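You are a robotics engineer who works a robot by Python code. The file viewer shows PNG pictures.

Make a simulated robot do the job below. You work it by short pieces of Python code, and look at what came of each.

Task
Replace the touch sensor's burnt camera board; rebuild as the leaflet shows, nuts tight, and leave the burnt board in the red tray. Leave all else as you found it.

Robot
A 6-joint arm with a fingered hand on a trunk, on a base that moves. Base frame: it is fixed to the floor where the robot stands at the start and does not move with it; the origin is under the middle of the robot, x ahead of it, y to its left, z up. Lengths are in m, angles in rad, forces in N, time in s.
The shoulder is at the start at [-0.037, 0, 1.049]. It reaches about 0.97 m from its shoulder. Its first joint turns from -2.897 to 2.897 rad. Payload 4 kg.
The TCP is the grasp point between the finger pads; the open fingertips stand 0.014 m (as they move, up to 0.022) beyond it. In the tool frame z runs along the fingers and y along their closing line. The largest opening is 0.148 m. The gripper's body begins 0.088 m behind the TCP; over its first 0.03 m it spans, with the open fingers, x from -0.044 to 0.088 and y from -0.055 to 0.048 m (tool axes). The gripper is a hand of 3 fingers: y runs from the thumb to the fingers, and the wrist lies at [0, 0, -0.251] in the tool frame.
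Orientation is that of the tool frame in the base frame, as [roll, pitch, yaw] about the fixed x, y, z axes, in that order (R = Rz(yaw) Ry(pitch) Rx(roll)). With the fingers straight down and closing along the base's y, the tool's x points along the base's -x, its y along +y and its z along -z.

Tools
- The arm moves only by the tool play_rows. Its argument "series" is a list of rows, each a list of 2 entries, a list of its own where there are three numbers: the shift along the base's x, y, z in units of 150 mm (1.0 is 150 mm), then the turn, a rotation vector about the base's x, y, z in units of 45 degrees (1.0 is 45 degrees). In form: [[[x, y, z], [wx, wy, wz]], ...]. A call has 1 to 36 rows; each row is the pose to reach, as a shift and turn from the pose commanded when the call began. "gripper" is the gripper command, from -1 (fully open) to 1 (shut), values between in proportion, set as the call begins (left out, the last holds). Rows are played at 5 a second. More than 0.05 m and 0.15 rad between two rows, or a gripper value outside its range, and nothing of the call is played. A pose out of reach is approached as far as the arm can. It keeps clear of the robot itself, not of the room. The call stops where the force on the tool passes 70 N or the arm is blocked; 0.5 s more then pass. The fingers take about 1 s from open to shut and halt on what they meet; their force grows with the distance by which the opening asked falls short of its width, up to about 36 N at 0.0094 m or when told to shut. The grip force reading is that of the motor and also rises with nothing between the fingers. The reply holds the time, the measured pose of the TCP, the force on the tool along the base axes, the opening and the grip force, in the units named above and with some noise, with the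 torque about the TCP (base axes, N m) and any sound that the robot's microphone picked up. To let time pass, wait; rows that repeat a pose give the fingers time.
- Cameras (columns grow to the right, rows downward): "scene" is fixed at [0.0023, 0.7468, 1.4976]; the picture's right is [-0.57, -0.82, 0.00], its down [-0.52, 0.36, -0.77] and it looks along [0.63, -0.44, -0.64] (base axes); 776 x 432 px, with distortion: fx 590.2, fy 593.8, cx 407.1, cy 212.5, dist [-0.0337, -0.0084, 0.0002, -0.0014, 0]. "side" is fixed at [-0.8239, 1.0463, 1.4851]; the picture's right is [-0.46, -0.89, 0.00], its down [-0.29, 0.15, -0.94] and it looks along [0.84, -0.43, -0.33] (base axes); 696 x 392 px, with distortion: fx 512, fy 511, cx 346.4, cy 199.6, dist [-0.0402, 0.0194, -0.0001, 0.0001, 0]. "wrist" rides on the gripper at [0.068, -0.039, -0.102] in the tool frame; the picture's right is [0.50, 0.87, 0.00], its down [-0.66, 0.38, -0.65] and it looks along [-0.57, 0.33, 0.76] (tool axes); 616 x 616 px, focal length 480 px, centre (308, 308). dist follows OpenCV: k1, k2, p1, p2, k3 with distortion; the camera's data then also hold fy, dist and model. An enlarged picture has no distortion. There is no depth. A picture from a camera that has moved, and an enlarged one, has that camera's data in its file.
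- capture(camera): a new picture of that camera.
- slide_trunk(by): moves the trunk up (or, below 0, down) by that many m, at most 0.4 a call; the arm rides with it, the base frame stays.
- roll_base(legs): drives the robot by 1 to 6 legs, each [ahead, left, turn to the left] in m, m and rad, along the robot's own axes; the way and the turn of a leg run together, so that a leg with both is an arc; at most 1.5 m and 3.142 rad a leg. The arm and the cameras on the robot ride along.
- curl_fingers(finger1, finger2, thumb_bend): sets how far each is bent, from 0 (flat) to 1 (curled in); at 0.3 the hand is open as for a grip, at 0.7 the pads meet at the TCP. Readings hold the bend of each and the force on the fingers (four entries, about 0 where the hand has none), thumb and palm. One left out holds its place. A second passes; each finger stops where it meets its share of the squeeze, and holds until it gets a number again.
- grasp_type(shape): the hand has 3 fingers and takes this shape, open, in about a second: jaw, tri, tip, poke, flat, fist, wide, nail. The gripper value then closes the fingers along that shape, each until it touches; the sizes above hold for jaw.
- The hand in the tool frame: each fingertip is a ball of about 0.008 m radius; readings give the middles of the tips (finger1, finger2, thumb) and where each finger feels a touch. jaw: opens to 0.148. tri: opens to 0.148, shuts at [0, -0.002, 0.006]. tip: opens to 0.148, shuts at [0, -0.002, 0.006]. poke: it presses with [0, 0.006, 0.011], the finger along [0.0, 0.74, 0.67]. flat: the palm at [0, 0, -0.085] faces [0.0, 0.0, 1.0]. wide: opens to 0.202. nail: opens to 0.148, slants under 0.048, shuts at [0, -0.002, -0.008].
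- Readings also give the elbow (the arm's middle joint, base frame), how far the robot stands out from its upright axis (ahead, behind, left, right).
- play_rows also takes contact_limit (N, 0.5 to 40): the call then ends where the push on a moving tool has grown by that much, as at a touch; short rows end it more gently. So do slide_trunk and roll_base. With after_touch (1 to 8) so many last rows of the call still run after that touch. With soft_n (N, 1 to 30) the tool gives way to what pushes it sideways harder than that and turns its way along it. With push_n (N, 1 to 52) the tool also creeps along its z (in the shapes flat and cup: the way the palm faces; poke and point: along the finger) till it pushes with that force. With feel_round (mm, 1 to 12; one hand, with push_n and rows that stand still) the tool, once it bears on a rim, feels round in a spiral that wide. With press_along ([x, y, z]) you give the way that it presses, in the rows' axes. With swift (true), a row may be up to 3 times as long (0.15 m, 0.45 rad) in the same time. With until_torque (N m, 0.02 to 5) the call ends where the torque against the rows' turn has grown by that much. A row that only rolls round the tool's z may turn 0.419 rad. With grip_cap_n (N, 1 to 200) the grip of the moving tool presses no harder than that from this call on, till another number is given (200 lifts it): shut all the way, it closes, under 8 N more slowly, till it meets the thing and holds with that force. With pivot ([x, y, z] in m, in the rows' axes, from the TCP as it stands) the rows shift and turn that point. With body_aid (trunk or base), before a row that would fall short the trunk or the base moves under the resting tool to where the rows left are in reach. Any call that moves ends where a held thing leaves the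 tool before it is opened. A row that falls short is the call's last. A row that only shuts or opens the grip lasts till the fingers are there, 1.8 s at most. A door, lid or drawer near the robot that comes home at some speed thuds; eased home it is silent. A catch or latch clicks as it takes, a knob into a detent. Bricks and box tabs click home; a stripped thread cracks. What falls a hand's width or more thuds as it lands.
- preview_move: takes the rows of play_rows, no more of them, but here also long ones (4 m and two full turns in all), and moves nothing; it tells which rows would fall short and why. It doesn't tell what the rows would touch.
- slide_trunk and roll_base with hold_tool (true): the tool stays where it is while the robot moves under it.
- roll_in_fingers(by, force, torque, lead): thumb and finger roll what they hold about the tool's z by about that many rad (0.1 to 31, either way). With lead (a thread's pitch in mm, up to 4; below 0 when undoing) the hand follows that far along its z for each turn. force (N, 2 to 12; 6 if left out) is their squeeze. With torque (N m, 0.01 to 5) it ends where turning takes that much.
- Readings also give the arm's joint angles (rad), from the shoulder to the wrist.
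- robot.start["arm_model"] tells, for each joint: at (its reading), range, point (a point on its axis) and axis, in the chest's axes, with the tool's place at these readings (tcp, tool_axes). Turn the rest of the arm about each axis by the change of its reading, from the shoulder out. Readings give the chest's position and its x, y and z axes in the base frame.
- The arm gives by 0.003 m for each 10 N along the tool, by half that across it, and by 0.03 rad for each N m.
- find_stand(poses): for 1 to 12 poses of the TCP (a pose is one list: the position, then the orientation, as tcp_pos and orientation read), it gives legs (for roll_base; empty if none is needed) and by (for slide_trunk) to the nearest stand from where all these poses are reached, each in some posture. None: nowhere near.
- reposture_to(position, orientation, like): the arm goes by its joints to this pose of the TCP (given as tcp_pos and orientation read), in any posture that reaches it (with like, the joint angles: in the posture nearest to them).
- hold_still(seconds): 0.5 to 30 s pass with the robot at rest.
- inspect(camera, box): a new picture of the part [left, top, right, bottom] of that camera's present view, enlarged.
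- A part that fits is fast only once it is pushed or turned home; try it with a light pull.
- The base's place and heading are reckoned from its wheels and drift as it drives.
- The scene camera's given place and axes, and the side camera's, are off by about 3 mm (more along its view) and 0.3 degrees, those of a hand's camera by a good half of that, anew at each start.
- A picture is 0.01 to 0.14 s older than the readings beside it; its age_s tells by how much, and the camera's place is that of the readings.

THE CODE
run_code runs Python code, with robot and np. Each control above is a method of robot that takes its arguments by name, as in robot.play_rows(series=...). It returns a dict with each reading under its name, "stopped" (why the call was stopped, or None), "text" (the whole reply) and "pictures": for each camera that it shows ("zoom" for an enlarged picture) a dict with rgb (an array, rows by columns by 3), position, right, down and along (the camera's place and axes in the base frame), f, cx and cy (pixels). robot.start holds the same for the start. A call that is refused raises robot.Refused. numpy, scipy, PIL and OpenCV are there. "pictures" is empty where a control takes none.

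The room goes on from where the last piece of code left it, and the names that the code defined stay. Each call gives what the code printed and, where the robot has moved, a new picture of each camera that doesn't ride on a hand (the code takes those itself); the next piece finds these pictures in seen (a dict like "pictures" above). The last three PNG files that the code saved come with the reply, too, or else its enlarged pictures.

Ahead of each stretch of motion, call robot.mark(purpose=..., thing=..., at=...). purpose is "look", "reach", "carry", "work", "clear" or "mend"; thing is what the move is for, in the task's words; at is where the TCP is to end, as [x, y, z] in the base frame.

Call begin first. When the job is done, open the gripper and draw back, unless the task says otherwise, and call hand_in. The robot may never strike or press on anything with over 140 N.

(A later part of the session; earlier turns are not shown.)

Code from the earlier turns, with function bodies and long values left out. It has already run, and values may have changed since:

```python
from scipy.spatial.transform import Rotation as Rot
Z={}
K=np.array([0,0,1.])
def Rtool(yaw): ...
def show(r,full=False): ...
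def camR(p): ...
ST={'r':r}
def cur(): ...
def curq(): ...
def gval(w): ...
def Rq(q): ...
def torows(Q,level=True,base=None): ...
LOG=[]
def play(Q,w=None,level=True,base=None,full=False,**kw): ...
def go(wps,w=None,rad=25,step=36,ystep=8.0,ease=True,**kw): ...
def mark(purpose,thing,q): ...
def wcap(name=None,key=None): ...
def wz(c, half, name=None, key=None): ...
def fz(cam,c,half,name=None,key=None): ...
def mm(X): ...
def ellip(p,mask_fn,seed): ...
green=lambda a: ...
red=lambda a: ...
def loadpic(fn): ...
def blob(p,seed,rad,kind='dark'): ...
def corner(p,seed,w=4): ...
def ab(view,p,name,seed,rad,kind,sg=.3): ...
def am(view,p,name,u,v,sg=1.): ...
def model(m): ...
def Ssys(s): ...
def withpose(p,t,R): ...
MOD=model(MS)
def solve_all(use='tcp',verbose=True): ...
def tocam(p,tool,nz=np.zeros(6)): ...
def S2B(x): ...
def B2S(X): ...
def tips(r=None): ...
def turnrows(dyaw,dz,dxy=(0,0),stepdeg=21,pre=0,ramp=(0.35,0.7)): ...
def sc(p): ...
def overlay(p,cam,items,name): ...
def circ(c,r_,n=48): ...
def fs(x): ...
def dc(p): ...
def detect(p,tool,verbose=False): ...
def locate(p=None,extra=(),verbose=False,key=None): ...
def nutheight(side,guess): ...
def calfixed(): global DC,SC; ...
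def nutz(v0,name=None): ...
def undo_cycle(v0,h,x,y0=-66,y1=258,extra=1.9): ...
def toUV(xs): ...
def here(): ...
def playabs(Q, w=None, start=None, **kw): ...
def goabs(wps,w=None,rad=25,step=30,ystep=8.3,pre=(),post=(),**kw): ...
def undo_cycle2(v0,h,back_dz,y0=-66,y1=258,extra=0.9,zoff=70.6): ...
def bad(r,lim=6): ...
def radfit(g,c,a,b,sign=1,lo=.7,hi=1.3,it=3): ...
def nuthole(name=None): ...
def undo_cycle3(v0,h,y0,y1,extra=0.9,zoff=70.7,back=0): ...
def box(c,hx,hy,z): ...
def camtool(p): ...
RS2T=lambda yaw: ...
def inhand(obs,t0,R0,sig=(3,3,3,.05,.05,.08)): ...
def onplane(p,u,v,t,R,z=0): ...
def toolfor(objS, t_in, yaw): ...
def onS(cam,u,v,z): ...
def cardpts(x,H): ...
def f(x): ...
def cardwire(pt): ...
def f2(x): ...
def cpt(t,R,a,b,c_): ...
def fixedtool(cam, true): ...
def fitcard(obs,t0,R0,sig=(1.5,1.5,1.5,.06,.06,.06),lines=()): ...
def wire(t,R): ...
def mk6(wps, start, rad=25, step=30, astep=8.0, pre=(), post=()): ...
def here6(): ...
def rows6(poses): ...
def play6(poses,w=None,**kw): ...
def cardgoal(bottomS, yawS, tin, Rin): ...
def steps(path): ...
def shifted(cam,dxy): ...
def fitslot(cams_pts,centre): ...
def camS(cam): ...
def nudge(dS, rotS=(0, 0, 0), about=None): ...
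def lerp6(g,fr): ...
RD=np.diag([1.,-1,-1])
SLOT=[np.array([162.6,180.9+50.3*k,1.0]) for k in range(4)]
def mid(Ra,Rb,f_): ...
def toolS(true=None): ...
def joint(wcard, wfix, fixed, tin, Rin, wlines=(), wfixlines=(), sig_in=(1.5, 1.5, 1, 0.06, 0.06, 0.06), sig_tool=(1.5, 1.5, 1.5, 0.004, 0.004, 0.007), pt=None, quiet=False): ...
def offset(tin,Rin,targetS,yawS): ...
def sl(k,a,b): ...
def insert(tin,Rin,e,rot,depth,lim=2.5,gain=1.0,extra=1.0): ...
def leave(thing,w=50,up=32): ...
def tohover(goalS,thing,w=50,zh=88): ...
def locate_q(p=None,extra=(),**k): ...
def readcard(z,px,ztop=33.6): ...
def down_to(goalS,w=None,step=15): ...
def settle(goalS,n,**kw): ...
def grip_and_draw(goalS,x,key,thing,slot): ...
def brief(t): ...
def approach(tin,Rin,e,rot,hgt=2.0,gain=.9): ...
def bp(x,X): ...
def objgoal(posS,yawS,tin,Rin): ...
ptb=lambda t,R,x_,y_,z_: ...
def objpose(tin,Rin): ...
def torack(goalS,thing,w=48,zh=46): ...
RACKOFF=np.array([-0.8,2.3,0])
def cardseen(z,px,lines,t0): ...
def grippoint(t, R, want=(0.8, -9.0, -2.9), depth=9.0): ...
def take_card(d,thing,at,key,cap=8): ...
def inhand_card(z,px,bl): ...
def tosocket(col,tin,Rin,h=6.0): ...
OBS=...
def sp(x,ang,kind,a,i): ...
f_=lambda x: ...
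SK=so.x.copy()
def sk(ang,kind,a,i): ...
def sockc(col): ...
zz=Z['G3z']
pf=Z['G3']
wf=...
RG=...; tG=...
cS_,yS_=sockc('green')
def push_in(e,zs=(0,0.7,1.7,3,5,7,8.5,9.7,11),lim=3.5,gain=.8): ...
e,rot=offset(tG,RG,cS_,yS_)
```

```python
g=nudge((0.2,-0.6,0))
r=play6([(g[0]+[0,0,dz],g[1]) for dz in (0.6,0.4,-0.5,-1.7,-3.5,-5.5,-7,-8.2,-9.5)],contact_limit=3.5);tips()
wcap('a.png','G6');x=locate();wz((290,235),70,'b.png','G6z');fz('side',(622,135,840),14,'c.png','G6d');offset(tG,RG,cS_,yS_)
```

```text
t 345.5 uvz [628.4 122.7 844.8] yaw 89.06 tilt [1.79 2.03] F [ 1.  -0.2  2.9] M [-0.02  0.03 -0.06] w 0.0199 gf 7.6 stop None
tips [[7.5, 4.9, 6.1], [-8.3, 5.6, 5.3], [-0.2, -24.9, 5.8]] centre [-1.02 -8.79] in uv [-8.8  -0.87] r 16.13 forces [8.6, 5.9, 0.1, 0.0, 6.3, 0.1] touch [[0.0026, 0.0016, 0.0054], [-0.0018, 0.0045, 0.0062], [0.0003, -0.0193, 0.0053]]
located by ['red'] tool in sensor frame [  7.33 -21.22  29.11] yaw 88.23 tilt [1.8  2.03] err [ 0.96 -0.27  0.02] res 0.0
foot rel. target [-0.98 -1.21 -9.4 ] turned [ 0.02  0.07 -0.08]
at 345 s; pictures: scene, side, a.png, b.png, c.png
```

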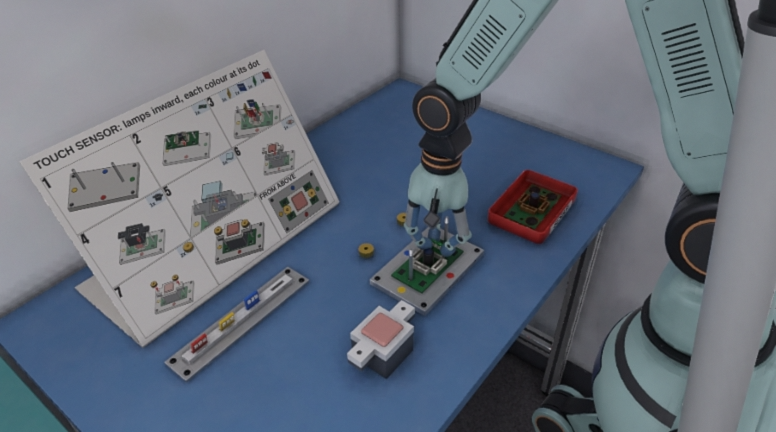

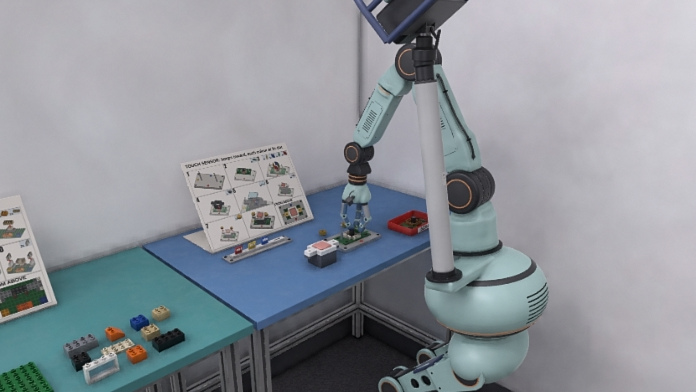

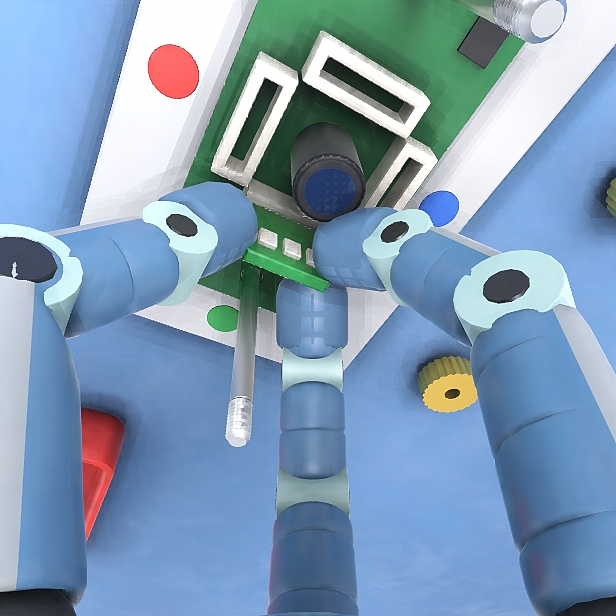

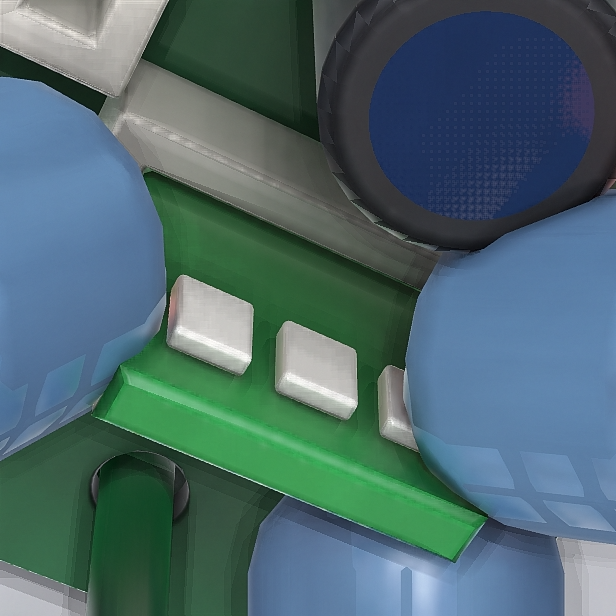

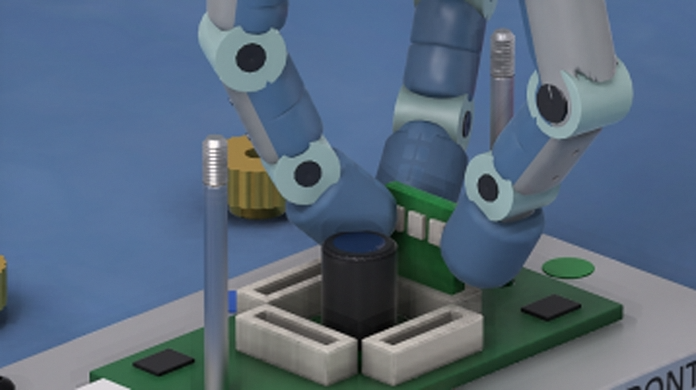

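```python
mark('work','green lamp board: press home',here()+[0,0,-1.5,0])
g=nudge((0.5,0.4,0))
r=play6([(g[0]+[0,0,dz],g[1]) for dz in (-0.8,-1.6,-2.4)],contact_limit=4);tips()
wcap('a.png','G7');x=locate();wz((290,235),70,'b.png','G7z');offset(tG,RG,cS_,yS_)
```

```text
t 346.3 uvz [628.5 123.9 844.9] yaw 89.06 tilt [1.79 2.03] F [-0.4  0.   5.5] M [ 0.01  0.04 -0.01] w 0.0203 gf 7.7 stop None
tips [[7.5, 4.9, 6.1], [-8.2, 4.9, 4.8], [-0.2, -24.9, 5.8]] centre [-0.35 -8.97] in uv [-8.97 -0.19] r 15.93 forces [9.1, 6.7, 0.1, 0.1, 6.8, 0.1] touch [[0.0035, 0.0025, 0.0059], [-0.0029, 0.0056, 0.0047], [-0.0003, -0.0188, 0.0052]]
located by ['red'] tool in sensor frame [  7.71 -20.37  29.31] yaw 88.27 tilt [1.8  2.03] err [ 1.25 -0.66  0.11] res 0.1
foot rel. target [-0.6  -0.37 -9.2 ] turned [ 0.01  0.07 -0.03]
at 346 s; pictures: scene, side, a.png, b.png
```

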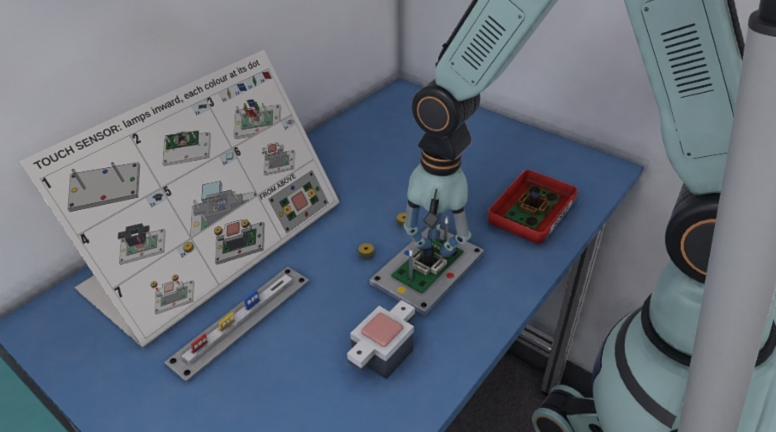

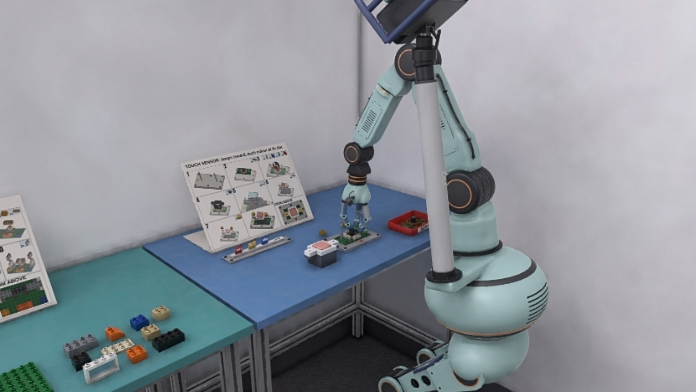

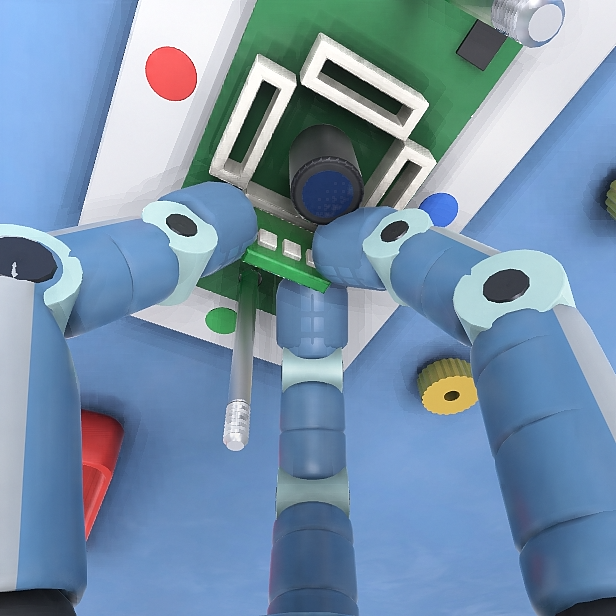

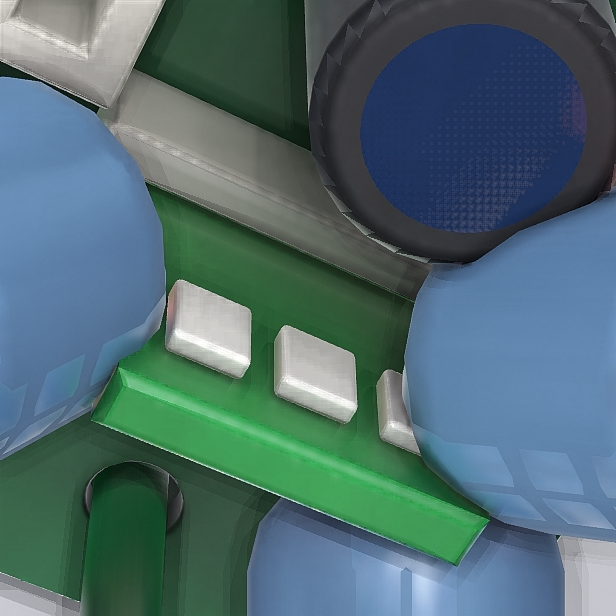

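```python
def leave2(thing,w=40,up=28,relief=2.0):
    p0,R0_=here6();mark('clear',thing,p0+[0,0,up])
    r=play6([(p0+[0,0,relief+dz],R0_) for dz in (0,0,0.5,4,13,up-6,up)],w=w)
    ST['true']=(ST['true'][0]-K*relief/1000,ST['true'][1]);return r
leave2('green lamp board')
wcap(None,'G8');wz((305,170),70,'c.png','G8z');x=locate()
gB=np.r_[SLOT[1][:2]+RACKOFF[:2]+[0.3,9],20.5,180]
torack(gB,'blue lamp board')
wcap('a.png','B0');z=wz((295,195),60,'b.png','B0z')
```

```text
t 348.2 uvz [629.9 123.5 872.5] yaw 89.06 tilt [1.79 2.03] F [-0.7 -0.6 -0.7] M [-0.03 -0.01 -0.01] w 0.0421 gf 0.0 stop None
located by ['red'] tool in sensor frame [  8.61 -20.13  56.73] yaw 88.20 tilt [1.81 2.03] err [ 0.71  0.05 -0.06] res 0.0
t 351.9 uvz [779.8 389.6 862.6] yaw 180.57 tilt [-0.17 -0.21] F [ 0.1  0.9 -0.5] M [-0.02 -0.02  0.01] w 0.0494 gf 0.2 stop None
at 352 s; pictures: scene, side, c.png, a.png, b.png
```

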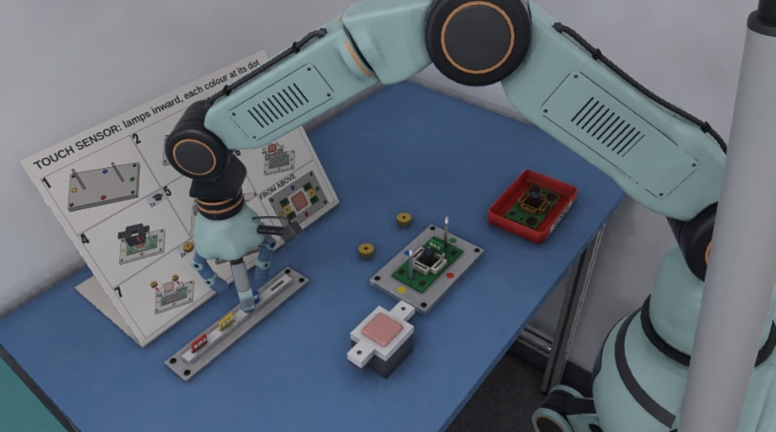

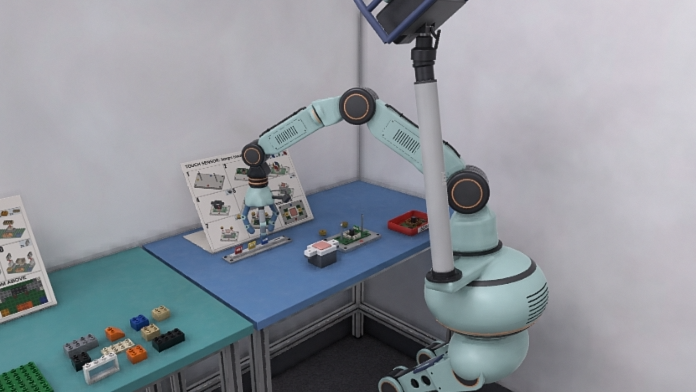

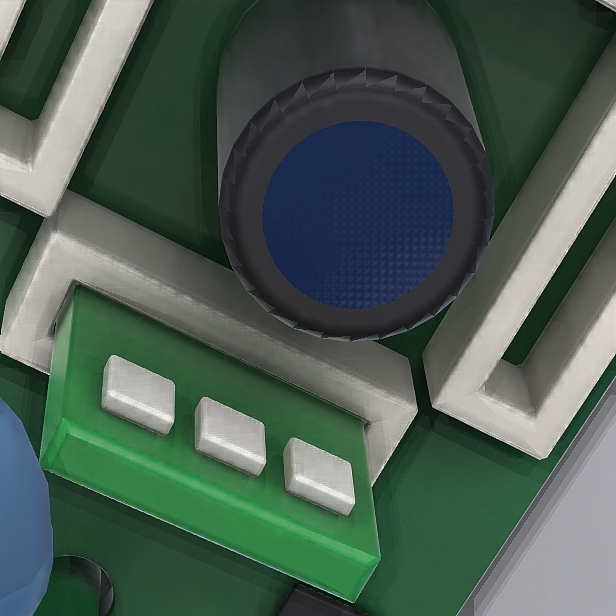

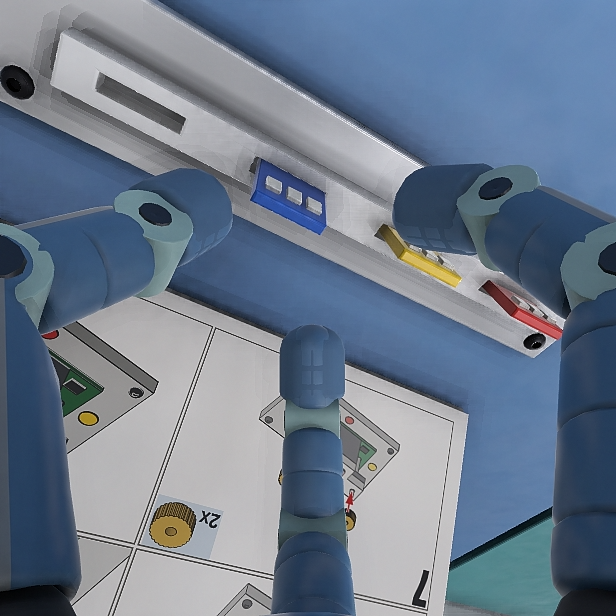

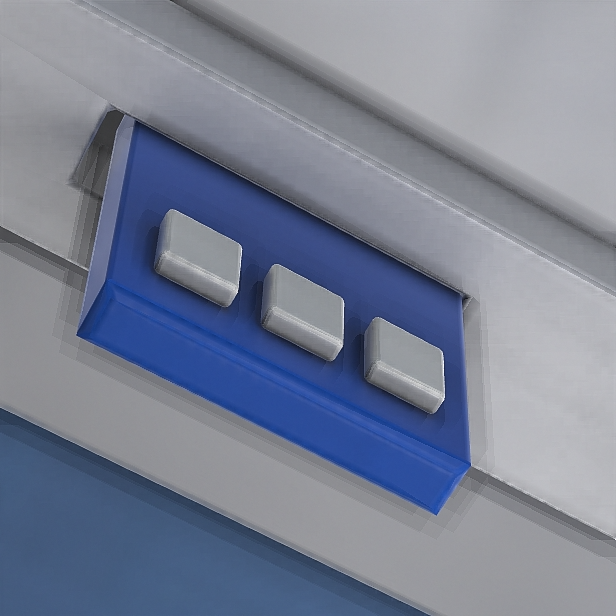

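```python
t_,R_=cardseen(Z['B0z'],[(76,336),(437,515),(472,466),(107,282)],[(135,118),(463,294)],(0.8,-9,toolS(cur())[0][2]-23.7))
d=grippoint(t_,R_);print(d)
g=nudge(d+[-.6,0,0]);p0,R0_=here6()
r=play6(mk6([(np.r_[g[0][:2],p0[2]-10],R0_),g],(p0,R0_),rad=8,step=12))
wcap('a.png','B1');z=wz((290,250),70,'b.png','B1z')
```

```text
card top centre [ 0.32 -8.24 22.82] moved [-0.48  0.76 -0.38] turned deg [0.5 1.2 0.1] sd [0.21 0.1  0.39] [0.6 1.1 0.4] 
 res [ 0.2  0.6 -0.2  0.1 -0.2 -0.3  0.1 -0.4 -0.  -0.1]
[  0.2942   0.6873 -25.7166]
t 353.1 uvz [778.5 389.1 836. ] yaw 180.45 tilt [-0.06 -0.09] F [-1.   0.2 -0.7] M [-0.02  0.03  0.  ] w 0.0494 gf 0.0 stop None
at 353 s; pictures: scene, side, a.png, b.png
```

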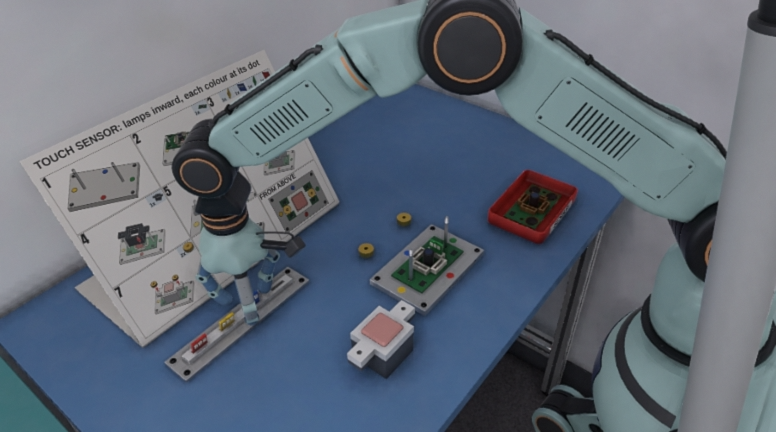

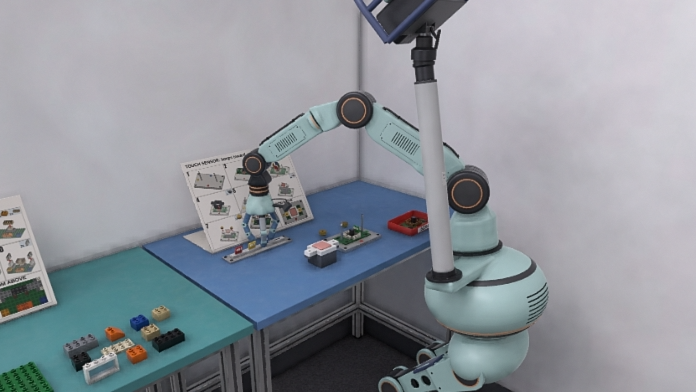

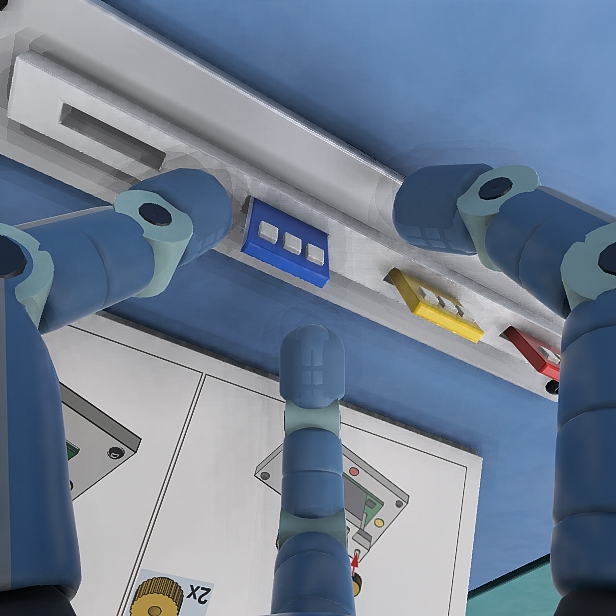

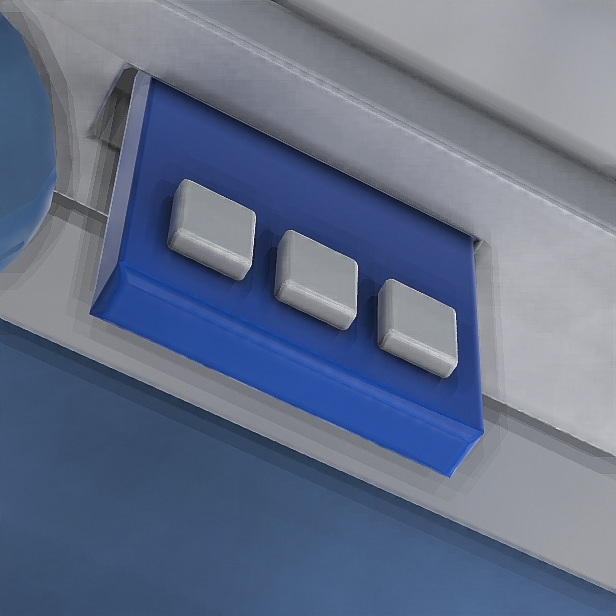

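```python
t_,R_=cardseen(Z['B1z'],[(89,313),(449,478),(485,432),(120,260)],[(150,75),(474,238)],(0.8,-9,-3))
d=grippoint(t_,R_);print(d)
take_card(d,'blue lamp board: into the socket at the blue dot',[21.5,8.5,30,180],'B2')
```

```text
card top centre [ 0.68 -8.38 -3.8 ] moved [-0.12  0.62 -0.8 ] turned deg [0.4 0.6 0.3] sd [0.25 0.11 0.38] [0.6 1.1 0.5] 
 res [ 0.  -0.4  0.3 -0.4 -0.2  0.  -0.2  0.5 -0.6  0.5]
[0.0307 0.5536 0.9037]
t 357.2 uvz [780.1 389.5 837.2] yaw 180.57 tilt [-0.06 -0.21] F [ 1.9 -1.7  0.8] M [-0.03 -0.03  0.05] w 0.0219 gf 8.0 stop None
    ['mean force: [1.47, -0.91, 0.78]']
tips [[14.1, 8.1, 4.6], [-3.0, 0.6, 4.1], [0.1, -23.3, 5.4]] centre [11.69 -9.65] in uv [-11.59  -9.76] r 17.91 forces [5.2, 4.6, 0.1, 0.1, 6.1, 0.0] touch [[0.0079, 0.0054, 0.0025], [0.0035, 0.002, 0.0075], [0.003, -0.0179, 0.0053]]
t 358.8 uvz [778.4 391.6 848.1] yaw 180.45 tilt [-0.17 -0.09] F [-0.4  0.1 -0.5] M [0. 0. 0.] w 0.0204 gf 7.2 stop stopped in row 5: the held thing left the tool; the commanded pose is now the measured one
    ['stopped in row 5: the held thing left the tool; the commanded pose is now the measured one']
tips [[13.3, 7.5, 2.6], [-2.1, -2.0, 3.1], [-0.3, -17.2, 3.3]] centre [12.24 -8.01] in uv [-12.17  -8.11] r 15.55 forces [3.7, 3.6, 0.0, 0.1, 0.1, 0.1] touch [[0.0092, 0.0022, 0.0048], [0.0032, -0.0004, 0.0049], None]
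at 361 s; pictures: scene, side, a.png, b.png
```

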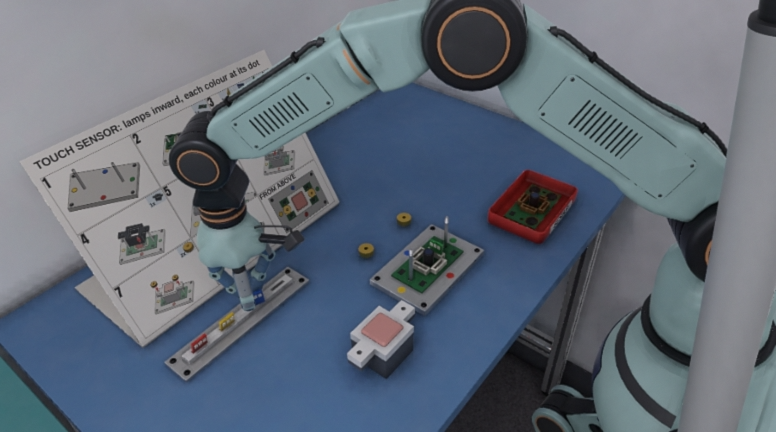

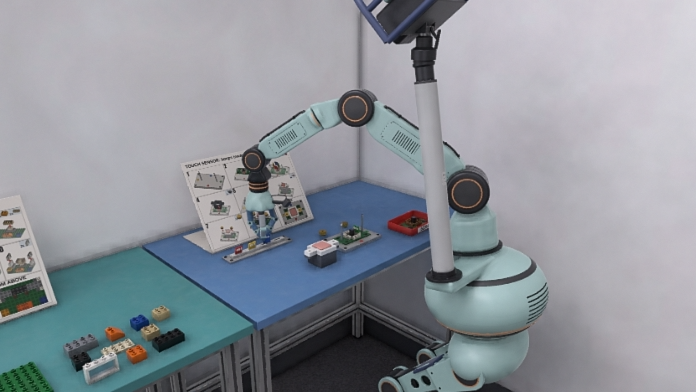

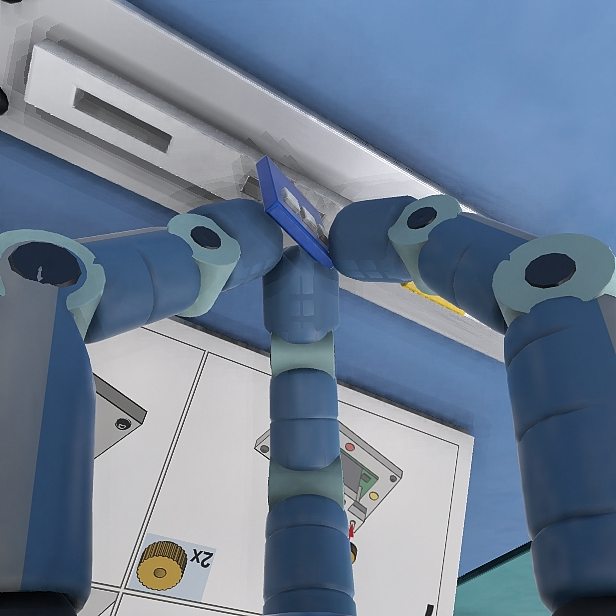

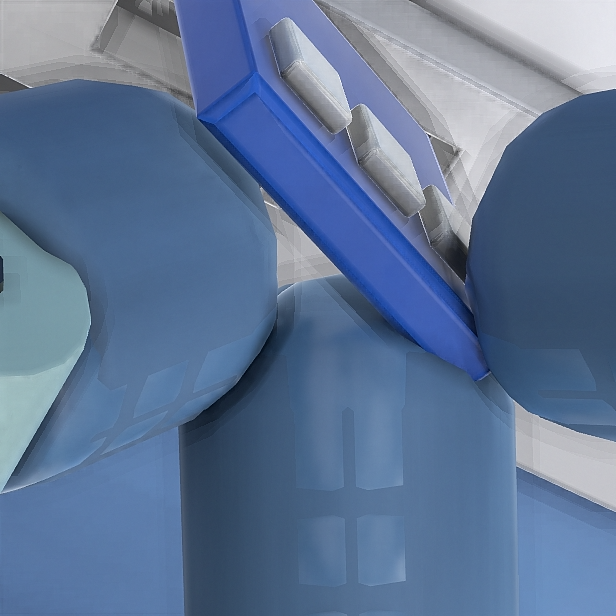

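```python
print(ST['r']['text'])
fz('side',(780,385,835),16,'a.png','B2d');fz('scene',(780,385,835),26,'b.png','B2s');wz((295,210),70,'c.png','B2y')
```

```text
t: 358.8
tcp_pos: [0.6214, 0.6108, 0.8481]
orientation: [-3.14, -0.003, -2.823]
contact_force: [-0.4, 0.0, -0.5]
moment: [0.0, 0.0, 0.0]
gripper_width: 0.0204
gripper_force: 7.2
shape: tip
bend: [0.68, 0.74, 0.63]
finger forces: [3.7, 3.6, 0.0, 0.1, 0.1, 0.1]
fingertips: [[0.0133, 0.0075, 0.0026], [-0.0021, -0.002, 0.0031], [-0.0003, -0.0172, 0.0033]]
touch: [[0.0092, 0.0022, 0.0048], [0.0032, -0.0004, 0.0049], -]
joint angles: [-0.546, 0.724, 0.0, 1.281, -0.112, 0.99, -0.965]
elbow: [0.4347, 0.3654, 1.2557]
joints allow a turn about the tool's z of: [3.84, -1.92]
trunk travel left (down, up): [-0.2, 0.117]
robot x, y, heading: [0.2537, 0.152, 0.326]
stands out: [0.556, 0.309, 0.372, 0.26]
chest position: [0.1879, 0.1309, 1.0549]
chest axes: [[0.9326, 0.3134, -0.1789], [-0.3186, 0.9479, 0.0], [0.1696, 0.057, 0.9839]]
stopped in row 5: the held thing left the tool; the commanded pose is now the measured one
at 364 s; pictures: a.png, b.png, c.png
```

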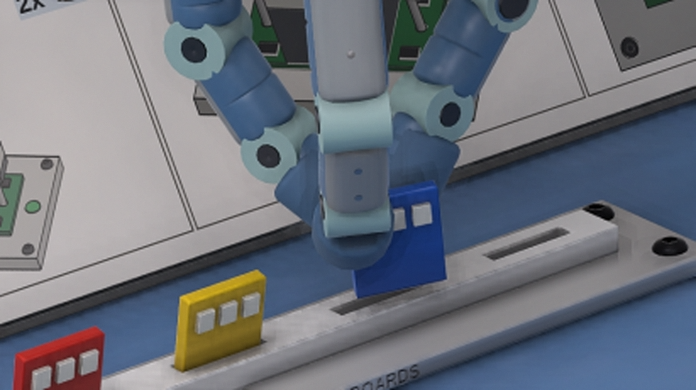

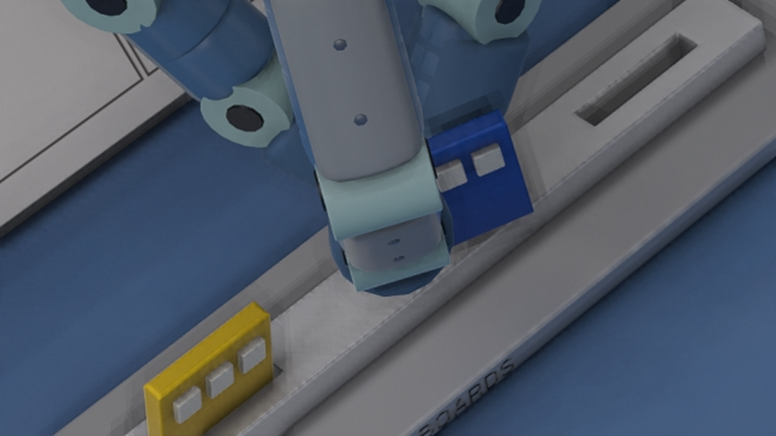

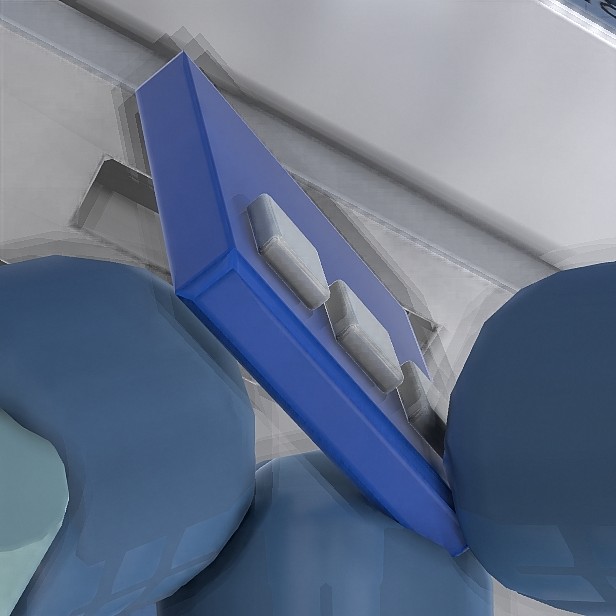

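```python
zz=Z['B2y'];pf=Z['B2'];ST['true']=cur()
R0=Rot.from_euler('z',27,degrees=True).as_matrix()@RD
cw=camtool(zz)
wc=[((-1,1,0),176,292,1.5),((1,1,0),235,249,1.5),((-1,1,1),136,92,1.5),((1,1,1),185,50,1.5),((-1,-1,0),457,556,4),((1,-1,1),406,309,3)]
tB,RB=fitcard([(cw,)+o for o in wc],np.array([9,-8,-3.]),R0,sig=(6,6,4,.3,.3,.3))
tB,RB=joint([(zz,)+o for o in wc],
 [(zz,sl(1,-1,-1),106,157,2),(zz,sl(1,1,-1),70,226,2),(zz,sl(1,-1,1),440,329,2),(pf,sl(0,-1,-1),78,88,1),(pf,sl(0,-1,1),174,135,1),(pf,sl(0,1,1),168,152,1),(pf,sl(0,1,-1),73,107,1)],
 [(camS(dc(Z['B2d'])),[(sl(1,-1,1),341,314),(sl(1,1,1),331,308),(sl(0,-1,1),494,260),(sl(0,-1,-1),569,234),(sl(0,1,-1),559,228),(sl(0,1,1),484,254)],[((1,1,0),437,184),((1,1,1),447,280),((1,-1,1),360,299)],1.3),
  (camS(sc(Z['B2s'])),[(sl(0,1,1),575,114),(sl(0,-1,1),594,126),(sl(0,-1,-1),697,46),(sl(0,1,-1),679,35)],[((1,1,0),505,122),((1,1,1),533,211)],1.5)],
 tB,RB,sig_tool=(2,3,2,.004,.004,.007))
e,rot=offset(tB,RB,SLOT[1],180)
tt,RT=toolS();print([(tt+RT@cpt(tB,RB,a,b,1)-SLOT[1]).round(1) for a in(1,-1) for b in(1,-1)])
```

```text
card top centre [ 9.62 -8.55 -1.9 ] moved [ 0.62 -0.55  1.1 ] turned deg [ 6.9 -6.5 -4.7] sd [0.59 0.23 1.14] [0.2 0.3 0.6] 
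 res [ 0.8  1.  -0.3 -1.8  0.3 -0.2 -0.7  0.5 -4.2  2.3  0.8 -1.1]
tool err [ 0.9  -5.15  0.18] [-0.2   0.25  0.13] in-hand change [ 0.06 -0.   -0.17] [ 0.1  0.1 -0.1] foot sd [0.23 0.14 0.29] 
 res [ 0.8  1.8 -0.3 -1.1  0.3 -0.2 -0.7  0.3 -4.   2.5  1.1 -1.3  1.6  0.4  1.8 -0.1 -1.9 -1.5  0.1 -0.7 -2.3  0.5 -3.   0.7  0.3 -0.2 -0.2  0.2  0.7  0.9 -1.8
  0.6  1.   0.2  2.4 -1.  -0.2 -1.  -1.6  0.1  0.9  1.8 -0.1 -1.  -1.1 -0.3 -0.6  1.  -0.7 -0.8  0.8  0.4  0.   0.5 -2.1 -1.1  1.   0.6  0.4  0.2]
foot rel. target [-8.13 -2.49  5.44] turned [ -5.67  -7.52 -22.34]
[array([-14.5, -12.7,   6. ]), array([-5.4,  9.2,  4.3]), array([-10.9, -14.2,   6.6]), array([-1.7,  7.7,  4.9])]
at 364 s; pictures: none, as the robot has not moved
```

```python
mark('mend','blue lamp board: stand it back in its slot',toUV(np.r_[SLOT[1]+[0,9,20],200]))
bot=toolS()[1]@cpt(tB,RB,0,0,1)
g=nudge((-e[0],-e[1],3.2-e[2]),-rot,bot)
r=play6(lerp6(g,(.08,.25,.47,.69,.88,.97,1)));tips()
wcap('a.png','B3');wz((295,210),70,'b.png','B3z');fz('side',(780,385,835),16,'c.png','B3d')
```

```text
t 366.3 uvz [785.8 391.2 846.3] yaw 203.43 tilt [-8.48  4.02] F [ 0.2  0.6 -0.3] M [-0.03  0.02 -0.01] w 0.0188 gf 8.1 stop None
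tips [[12.4, 5.6, 4.4], [-0.8, -3.0, 2.3], [-0.3, -17.2, 3.3]] centre [12.92 -9.63] in uv [ -8.1  -13.92] r 15.23 forces [4.0, 4.5, 0.0, 0.1, 0.1, 0.0] touch [[0.0079, 0.0031, 0.0035], [0.0027, -0.0018, 0.0048], None]
at 369 s; pictures: scene, side, a.png, b.png, c.png
```

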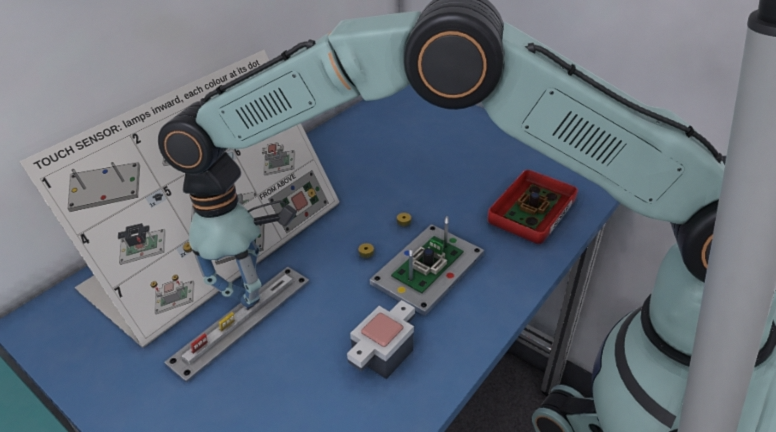

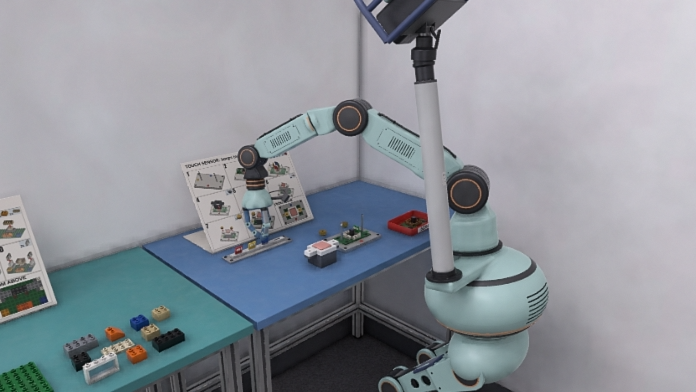

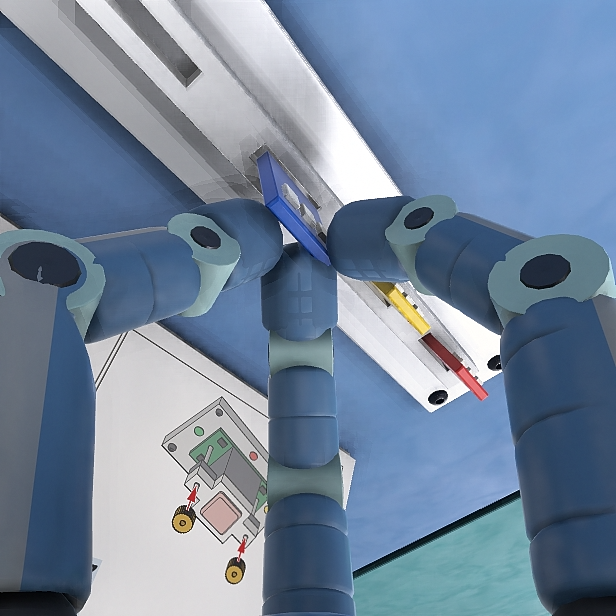

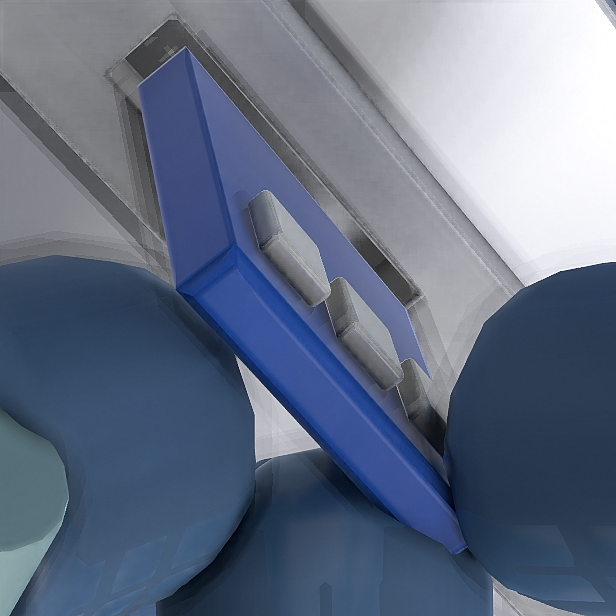

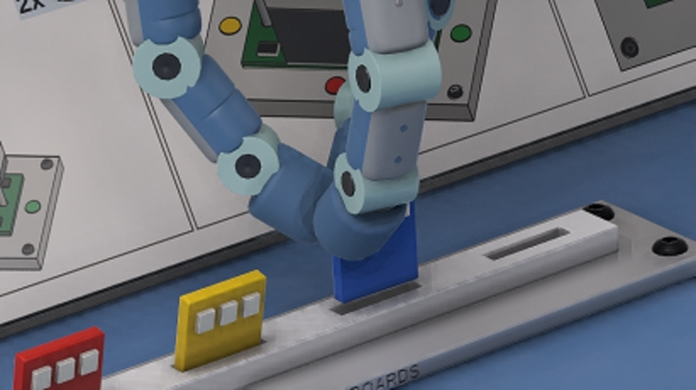

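```python
zz=Z['B3z'];pf=Z['B3']
wc=[((-1,1,0),176,289,1.5),((1,1,0),236,245,1.5),((-1,1,1),138,87,1.5),((1,1,1),187,46,1.5),((-1,-1,0),457,554,4),((1,-1,1),406,307,3)]
tB,RB=joint([(zz,)+o for o in wc],
 [(zz,sl(1,-1,-1),173,15,2),(zz,sl(1,1,-1),108,72,2),(zz,sl(1,-1,1),424,293,2),(pf,sl(0,-1,1),202,73,1),(pf,sl(0,1,1),187,87,1)],
 [(camS(dc(Z['B3d'])),[(sl(1,-1,1),341,314),(sl(1,1,1),331,308),(sl(1,-1,-1),421,288),(sl(0,-1,1),494,260),(sl(0,-1,-1),569,234),(sl(0,1,-1),559,228),(sl(0,1,1),484,254)],[((1,1,1),418,277),((1,-1,1),343,303),((-1,-1,1),335,299)],1.3)],
 tB,RB,sig_tool=(2,3,2,.004,.004,.007))
e,rot=offset(tB,RB,SLOT[1],180)
if np.abs(e[:2]).max()<1.6:
    r=insert(tB,RB,e,rot*.5,7.0,lim=2.0,gain=.8,extra=.8);tips()
    wcap('a.png','B4');wz((295,210),70,'b.png','B4z');fz('side',(780,385,835),16,'c.png','B4d');print(toolS(cur())[0])
```

```text
tool err [-0.09 -1.48  0.03] [-0.1  -0.01 -0.07] in-hand change [ 0.02 -0.08  0.21] [-0.2  0.1  0.6] foot sd [0.17 0.13 0.25] 
 res [ 1.   0.7 -0.4 -1.1  0.2  0.  -0.6  0.2 -4.7  2.5  0.9 -1.2  2.2  0.4  0.9  1.5 -2.2 -0.9 -0.7 -2.1 -1.9 -0.2 -0.2  0.3  0.5  1.1 -2.   0.8  0.5 -0.9  0.8
  0.4  2.2 -0.8 -0.4 -0.8 -1.8  0.3 -0.3  0.3  0.5 -0.  -0.3 -0.3]
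foot rel. target [-0.38 -0.24  2.91] turned [ 0.19  0.09 -0.64]
t 372.6 uvz [785.9 392.7 835.4] yaw 203.43 tilt [-8.48  4.02] F [0.8 0.3 2.2] M [ 0.01 -0.01  0.05] w 0.0188 gf 7.8 stop None
tips [[12.4, 5.6, 4.4], [-0.8, -3.0, 2.3], [-0.3, -17.2, 3.3]] centre [12.92 -9.63] in uv [ -8.1  -13.92] r 15.23 forces [4.1, 4.9, 0.0, 0.0, 0.0, 0.0] touch [[0.0094, 0.002, 0.0038], [0.0022, -0.0017, 0.0048], None]
[167.6608 246.7996  19.6926]
at 375 s; pictures: scene, side, a.png, b.png, c.png
```

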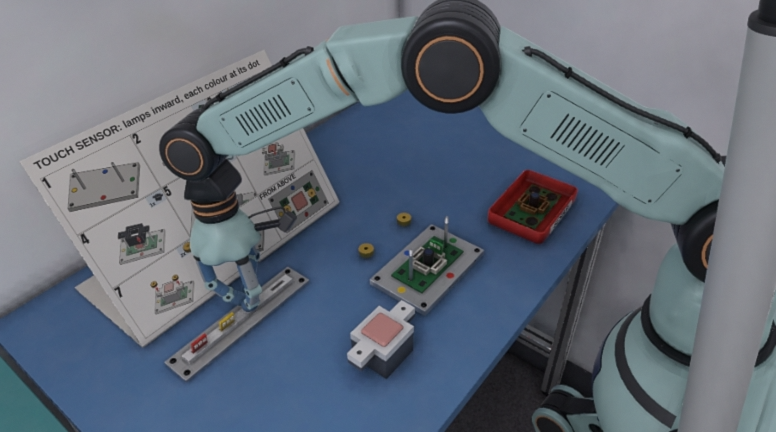

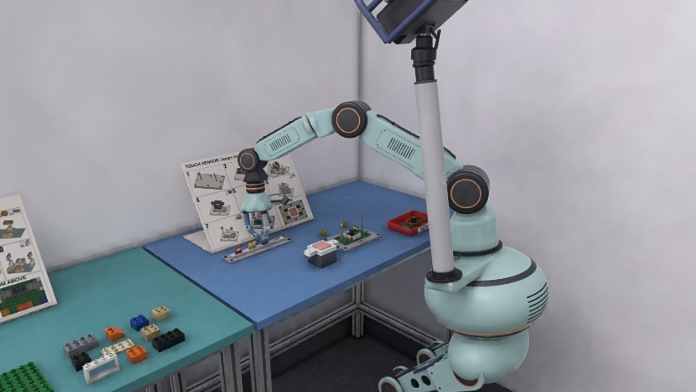

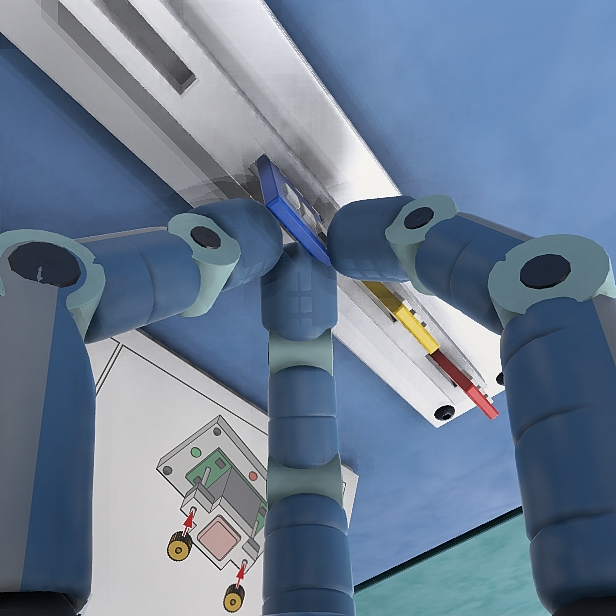

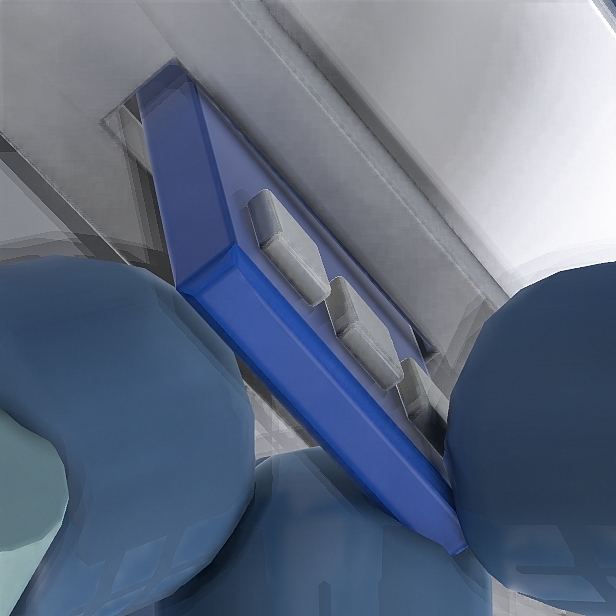

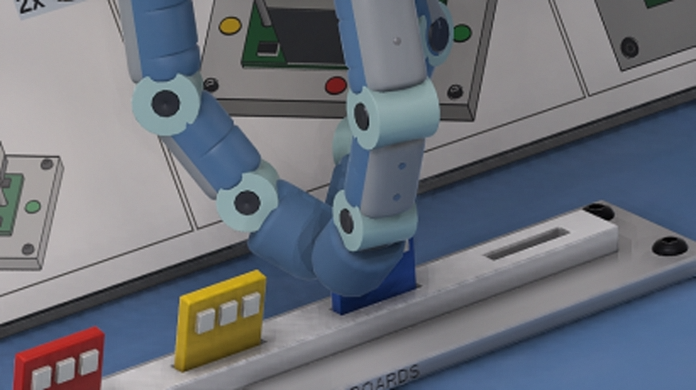

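```python
mark('mend','blue lamp board: grip anew',toUV(np.r_[SLOT[1]+[0,9,20],180]))
# place of the slot as the wrist last saw it, against the reported pose
ST['true']=cur();tt,RT=toolS();cb=tt+RT@cpt(tB,RB,0,0,0);print('card top',cb)
gS=np.r_[cb[0]-0.5,cb[1]+9.0,21.0,180];tg=toUV(gS);p0,R0_=here6();Rg=Rtool(tg[3])
rows=[(p0+[0,0,.8],R0_),(p0+[0,0,1.2],R0_),(p0+[0,0,1.5],R0_)]+[(p0+(tg[:3]-p0)*f_+[0,0,1.5*(1-f_)],mid(R0_,Rg,f_)) for f_ in (.1,.3,.55,.8,.95,1)]
r=play6(rows,w=48);tips()
wcap('a.png','B5');z=wz((290,250),70,'b.png','B5z')
```

```text
card top [162.2241 235.0044  21.5247]
t 378.6 uvz [780.5 390.3 836.1] yaw 181.03 tilt [-0.34 -0.15] F [-0.  -0.1  0. ] M [ 0.01 -0.01  0.03] w 0.0482 gf 0.0 stop None
tips [[28.4, 15.7, 6.2], [-28.0, 16.7, 5.8], [0.0, -32.3, 6.2]] centre [-0.08  0.15] in uv [0.08 0.15] r 32.45 forces [0.1, 0.0, 0.0, 0.0, 0.0, 0.0] touch None
at 379 s; pictures: scene, side, a.png, b.png
```

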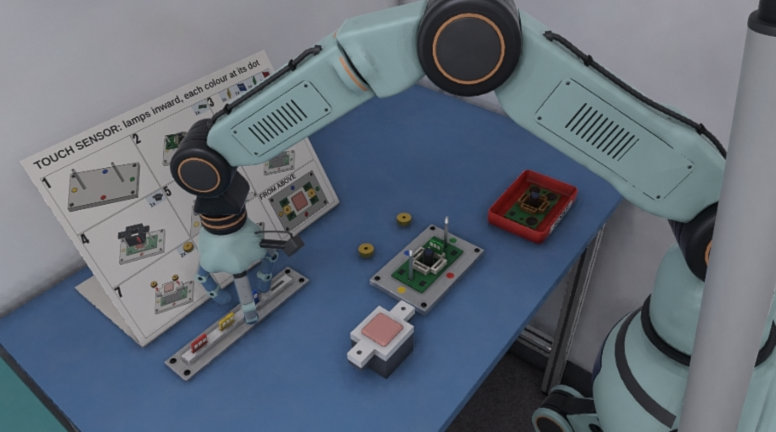

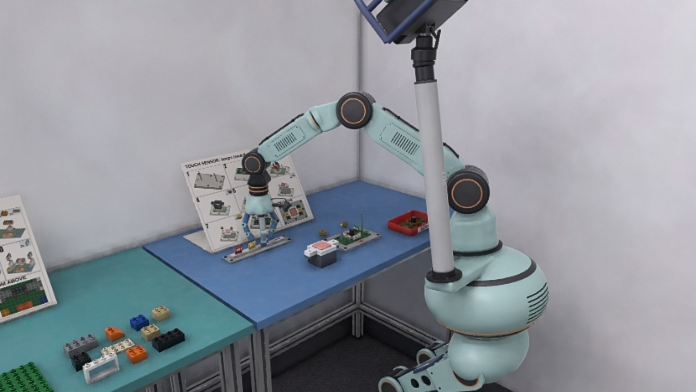

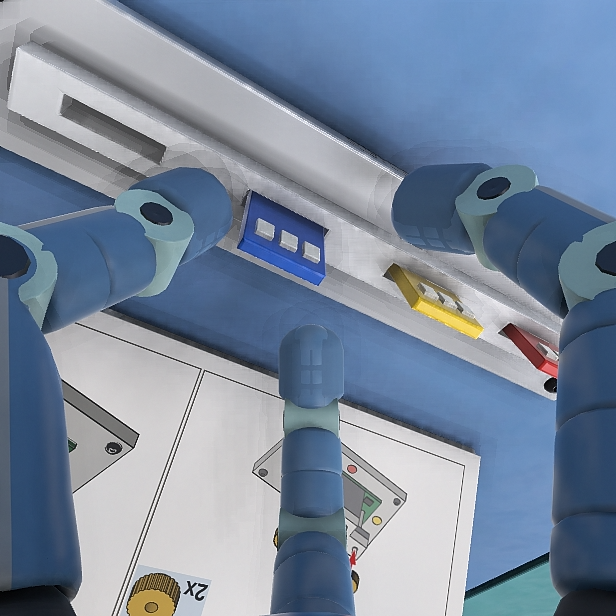

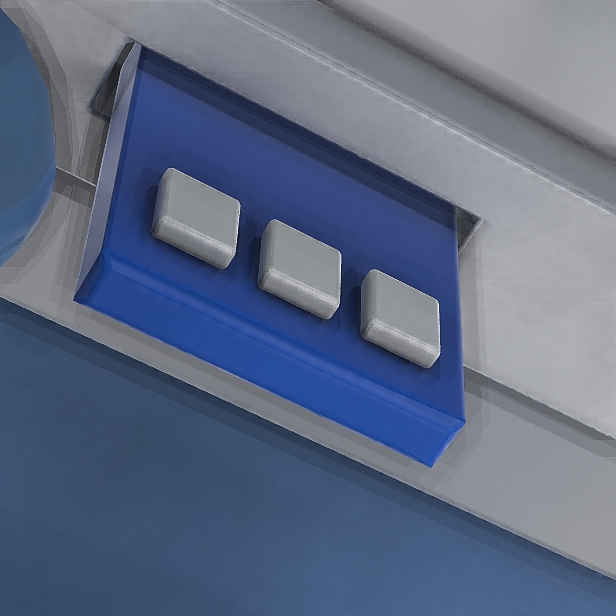

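```python
t_,R_=cardseen(Z['B5z'],[(73,300),(432,468),(466,422),(104,247)],[(142,47),(456,207)],(0.8,-9,-3))
print(grippoint(t_,R_))
def curl(**k):
    r=robot.curl_fingers(**k);ST['r']=r;LOG.append(r['text']);show(r);print(r['bend']);tips();return r
curl(finger1=0.68,finger2=0.695)
wcap('a.png','B6');z=wz((290,250),70,'b.png','B6z')
```

```text
card top centre [ 0.22 -9.31 -2.75] moved [-0.58 -0.31  0.25] turned deg [-0.3 -0.5  0.5] sd [0.22 0.1  0.33] [0.5 0.9 0.4] 
 res [ 0.1 -0.3 -0.2  0.1  0.4  0.  -0.3  0.2  0.   0. ]
[ 0.6619 -0.2602 -0.145 ]
t 379.9 uvz [780.4 390.5 835.9] yaw 181.08 tilt [-0.34 -0.16] F [-0.7  0.4  0.6] M [-0.02  0.02  0.04] w 0.0335 gf 0.1 stop None
[0.6, 0.6, 0.57]
tips [[20.8, 11.8, 8.4], [-22.5, 11.9, 9.4], [0.0, -32.3, 6.2]] centre [-0.89 -4.93] in uv [ 0.98 -4.91] r 27.39 forces [0.0, 0.0, 0.0, 0.0, 0.0, 0.0] touch None
at 380 s; pictures: scene, side, a.png, b.png
```

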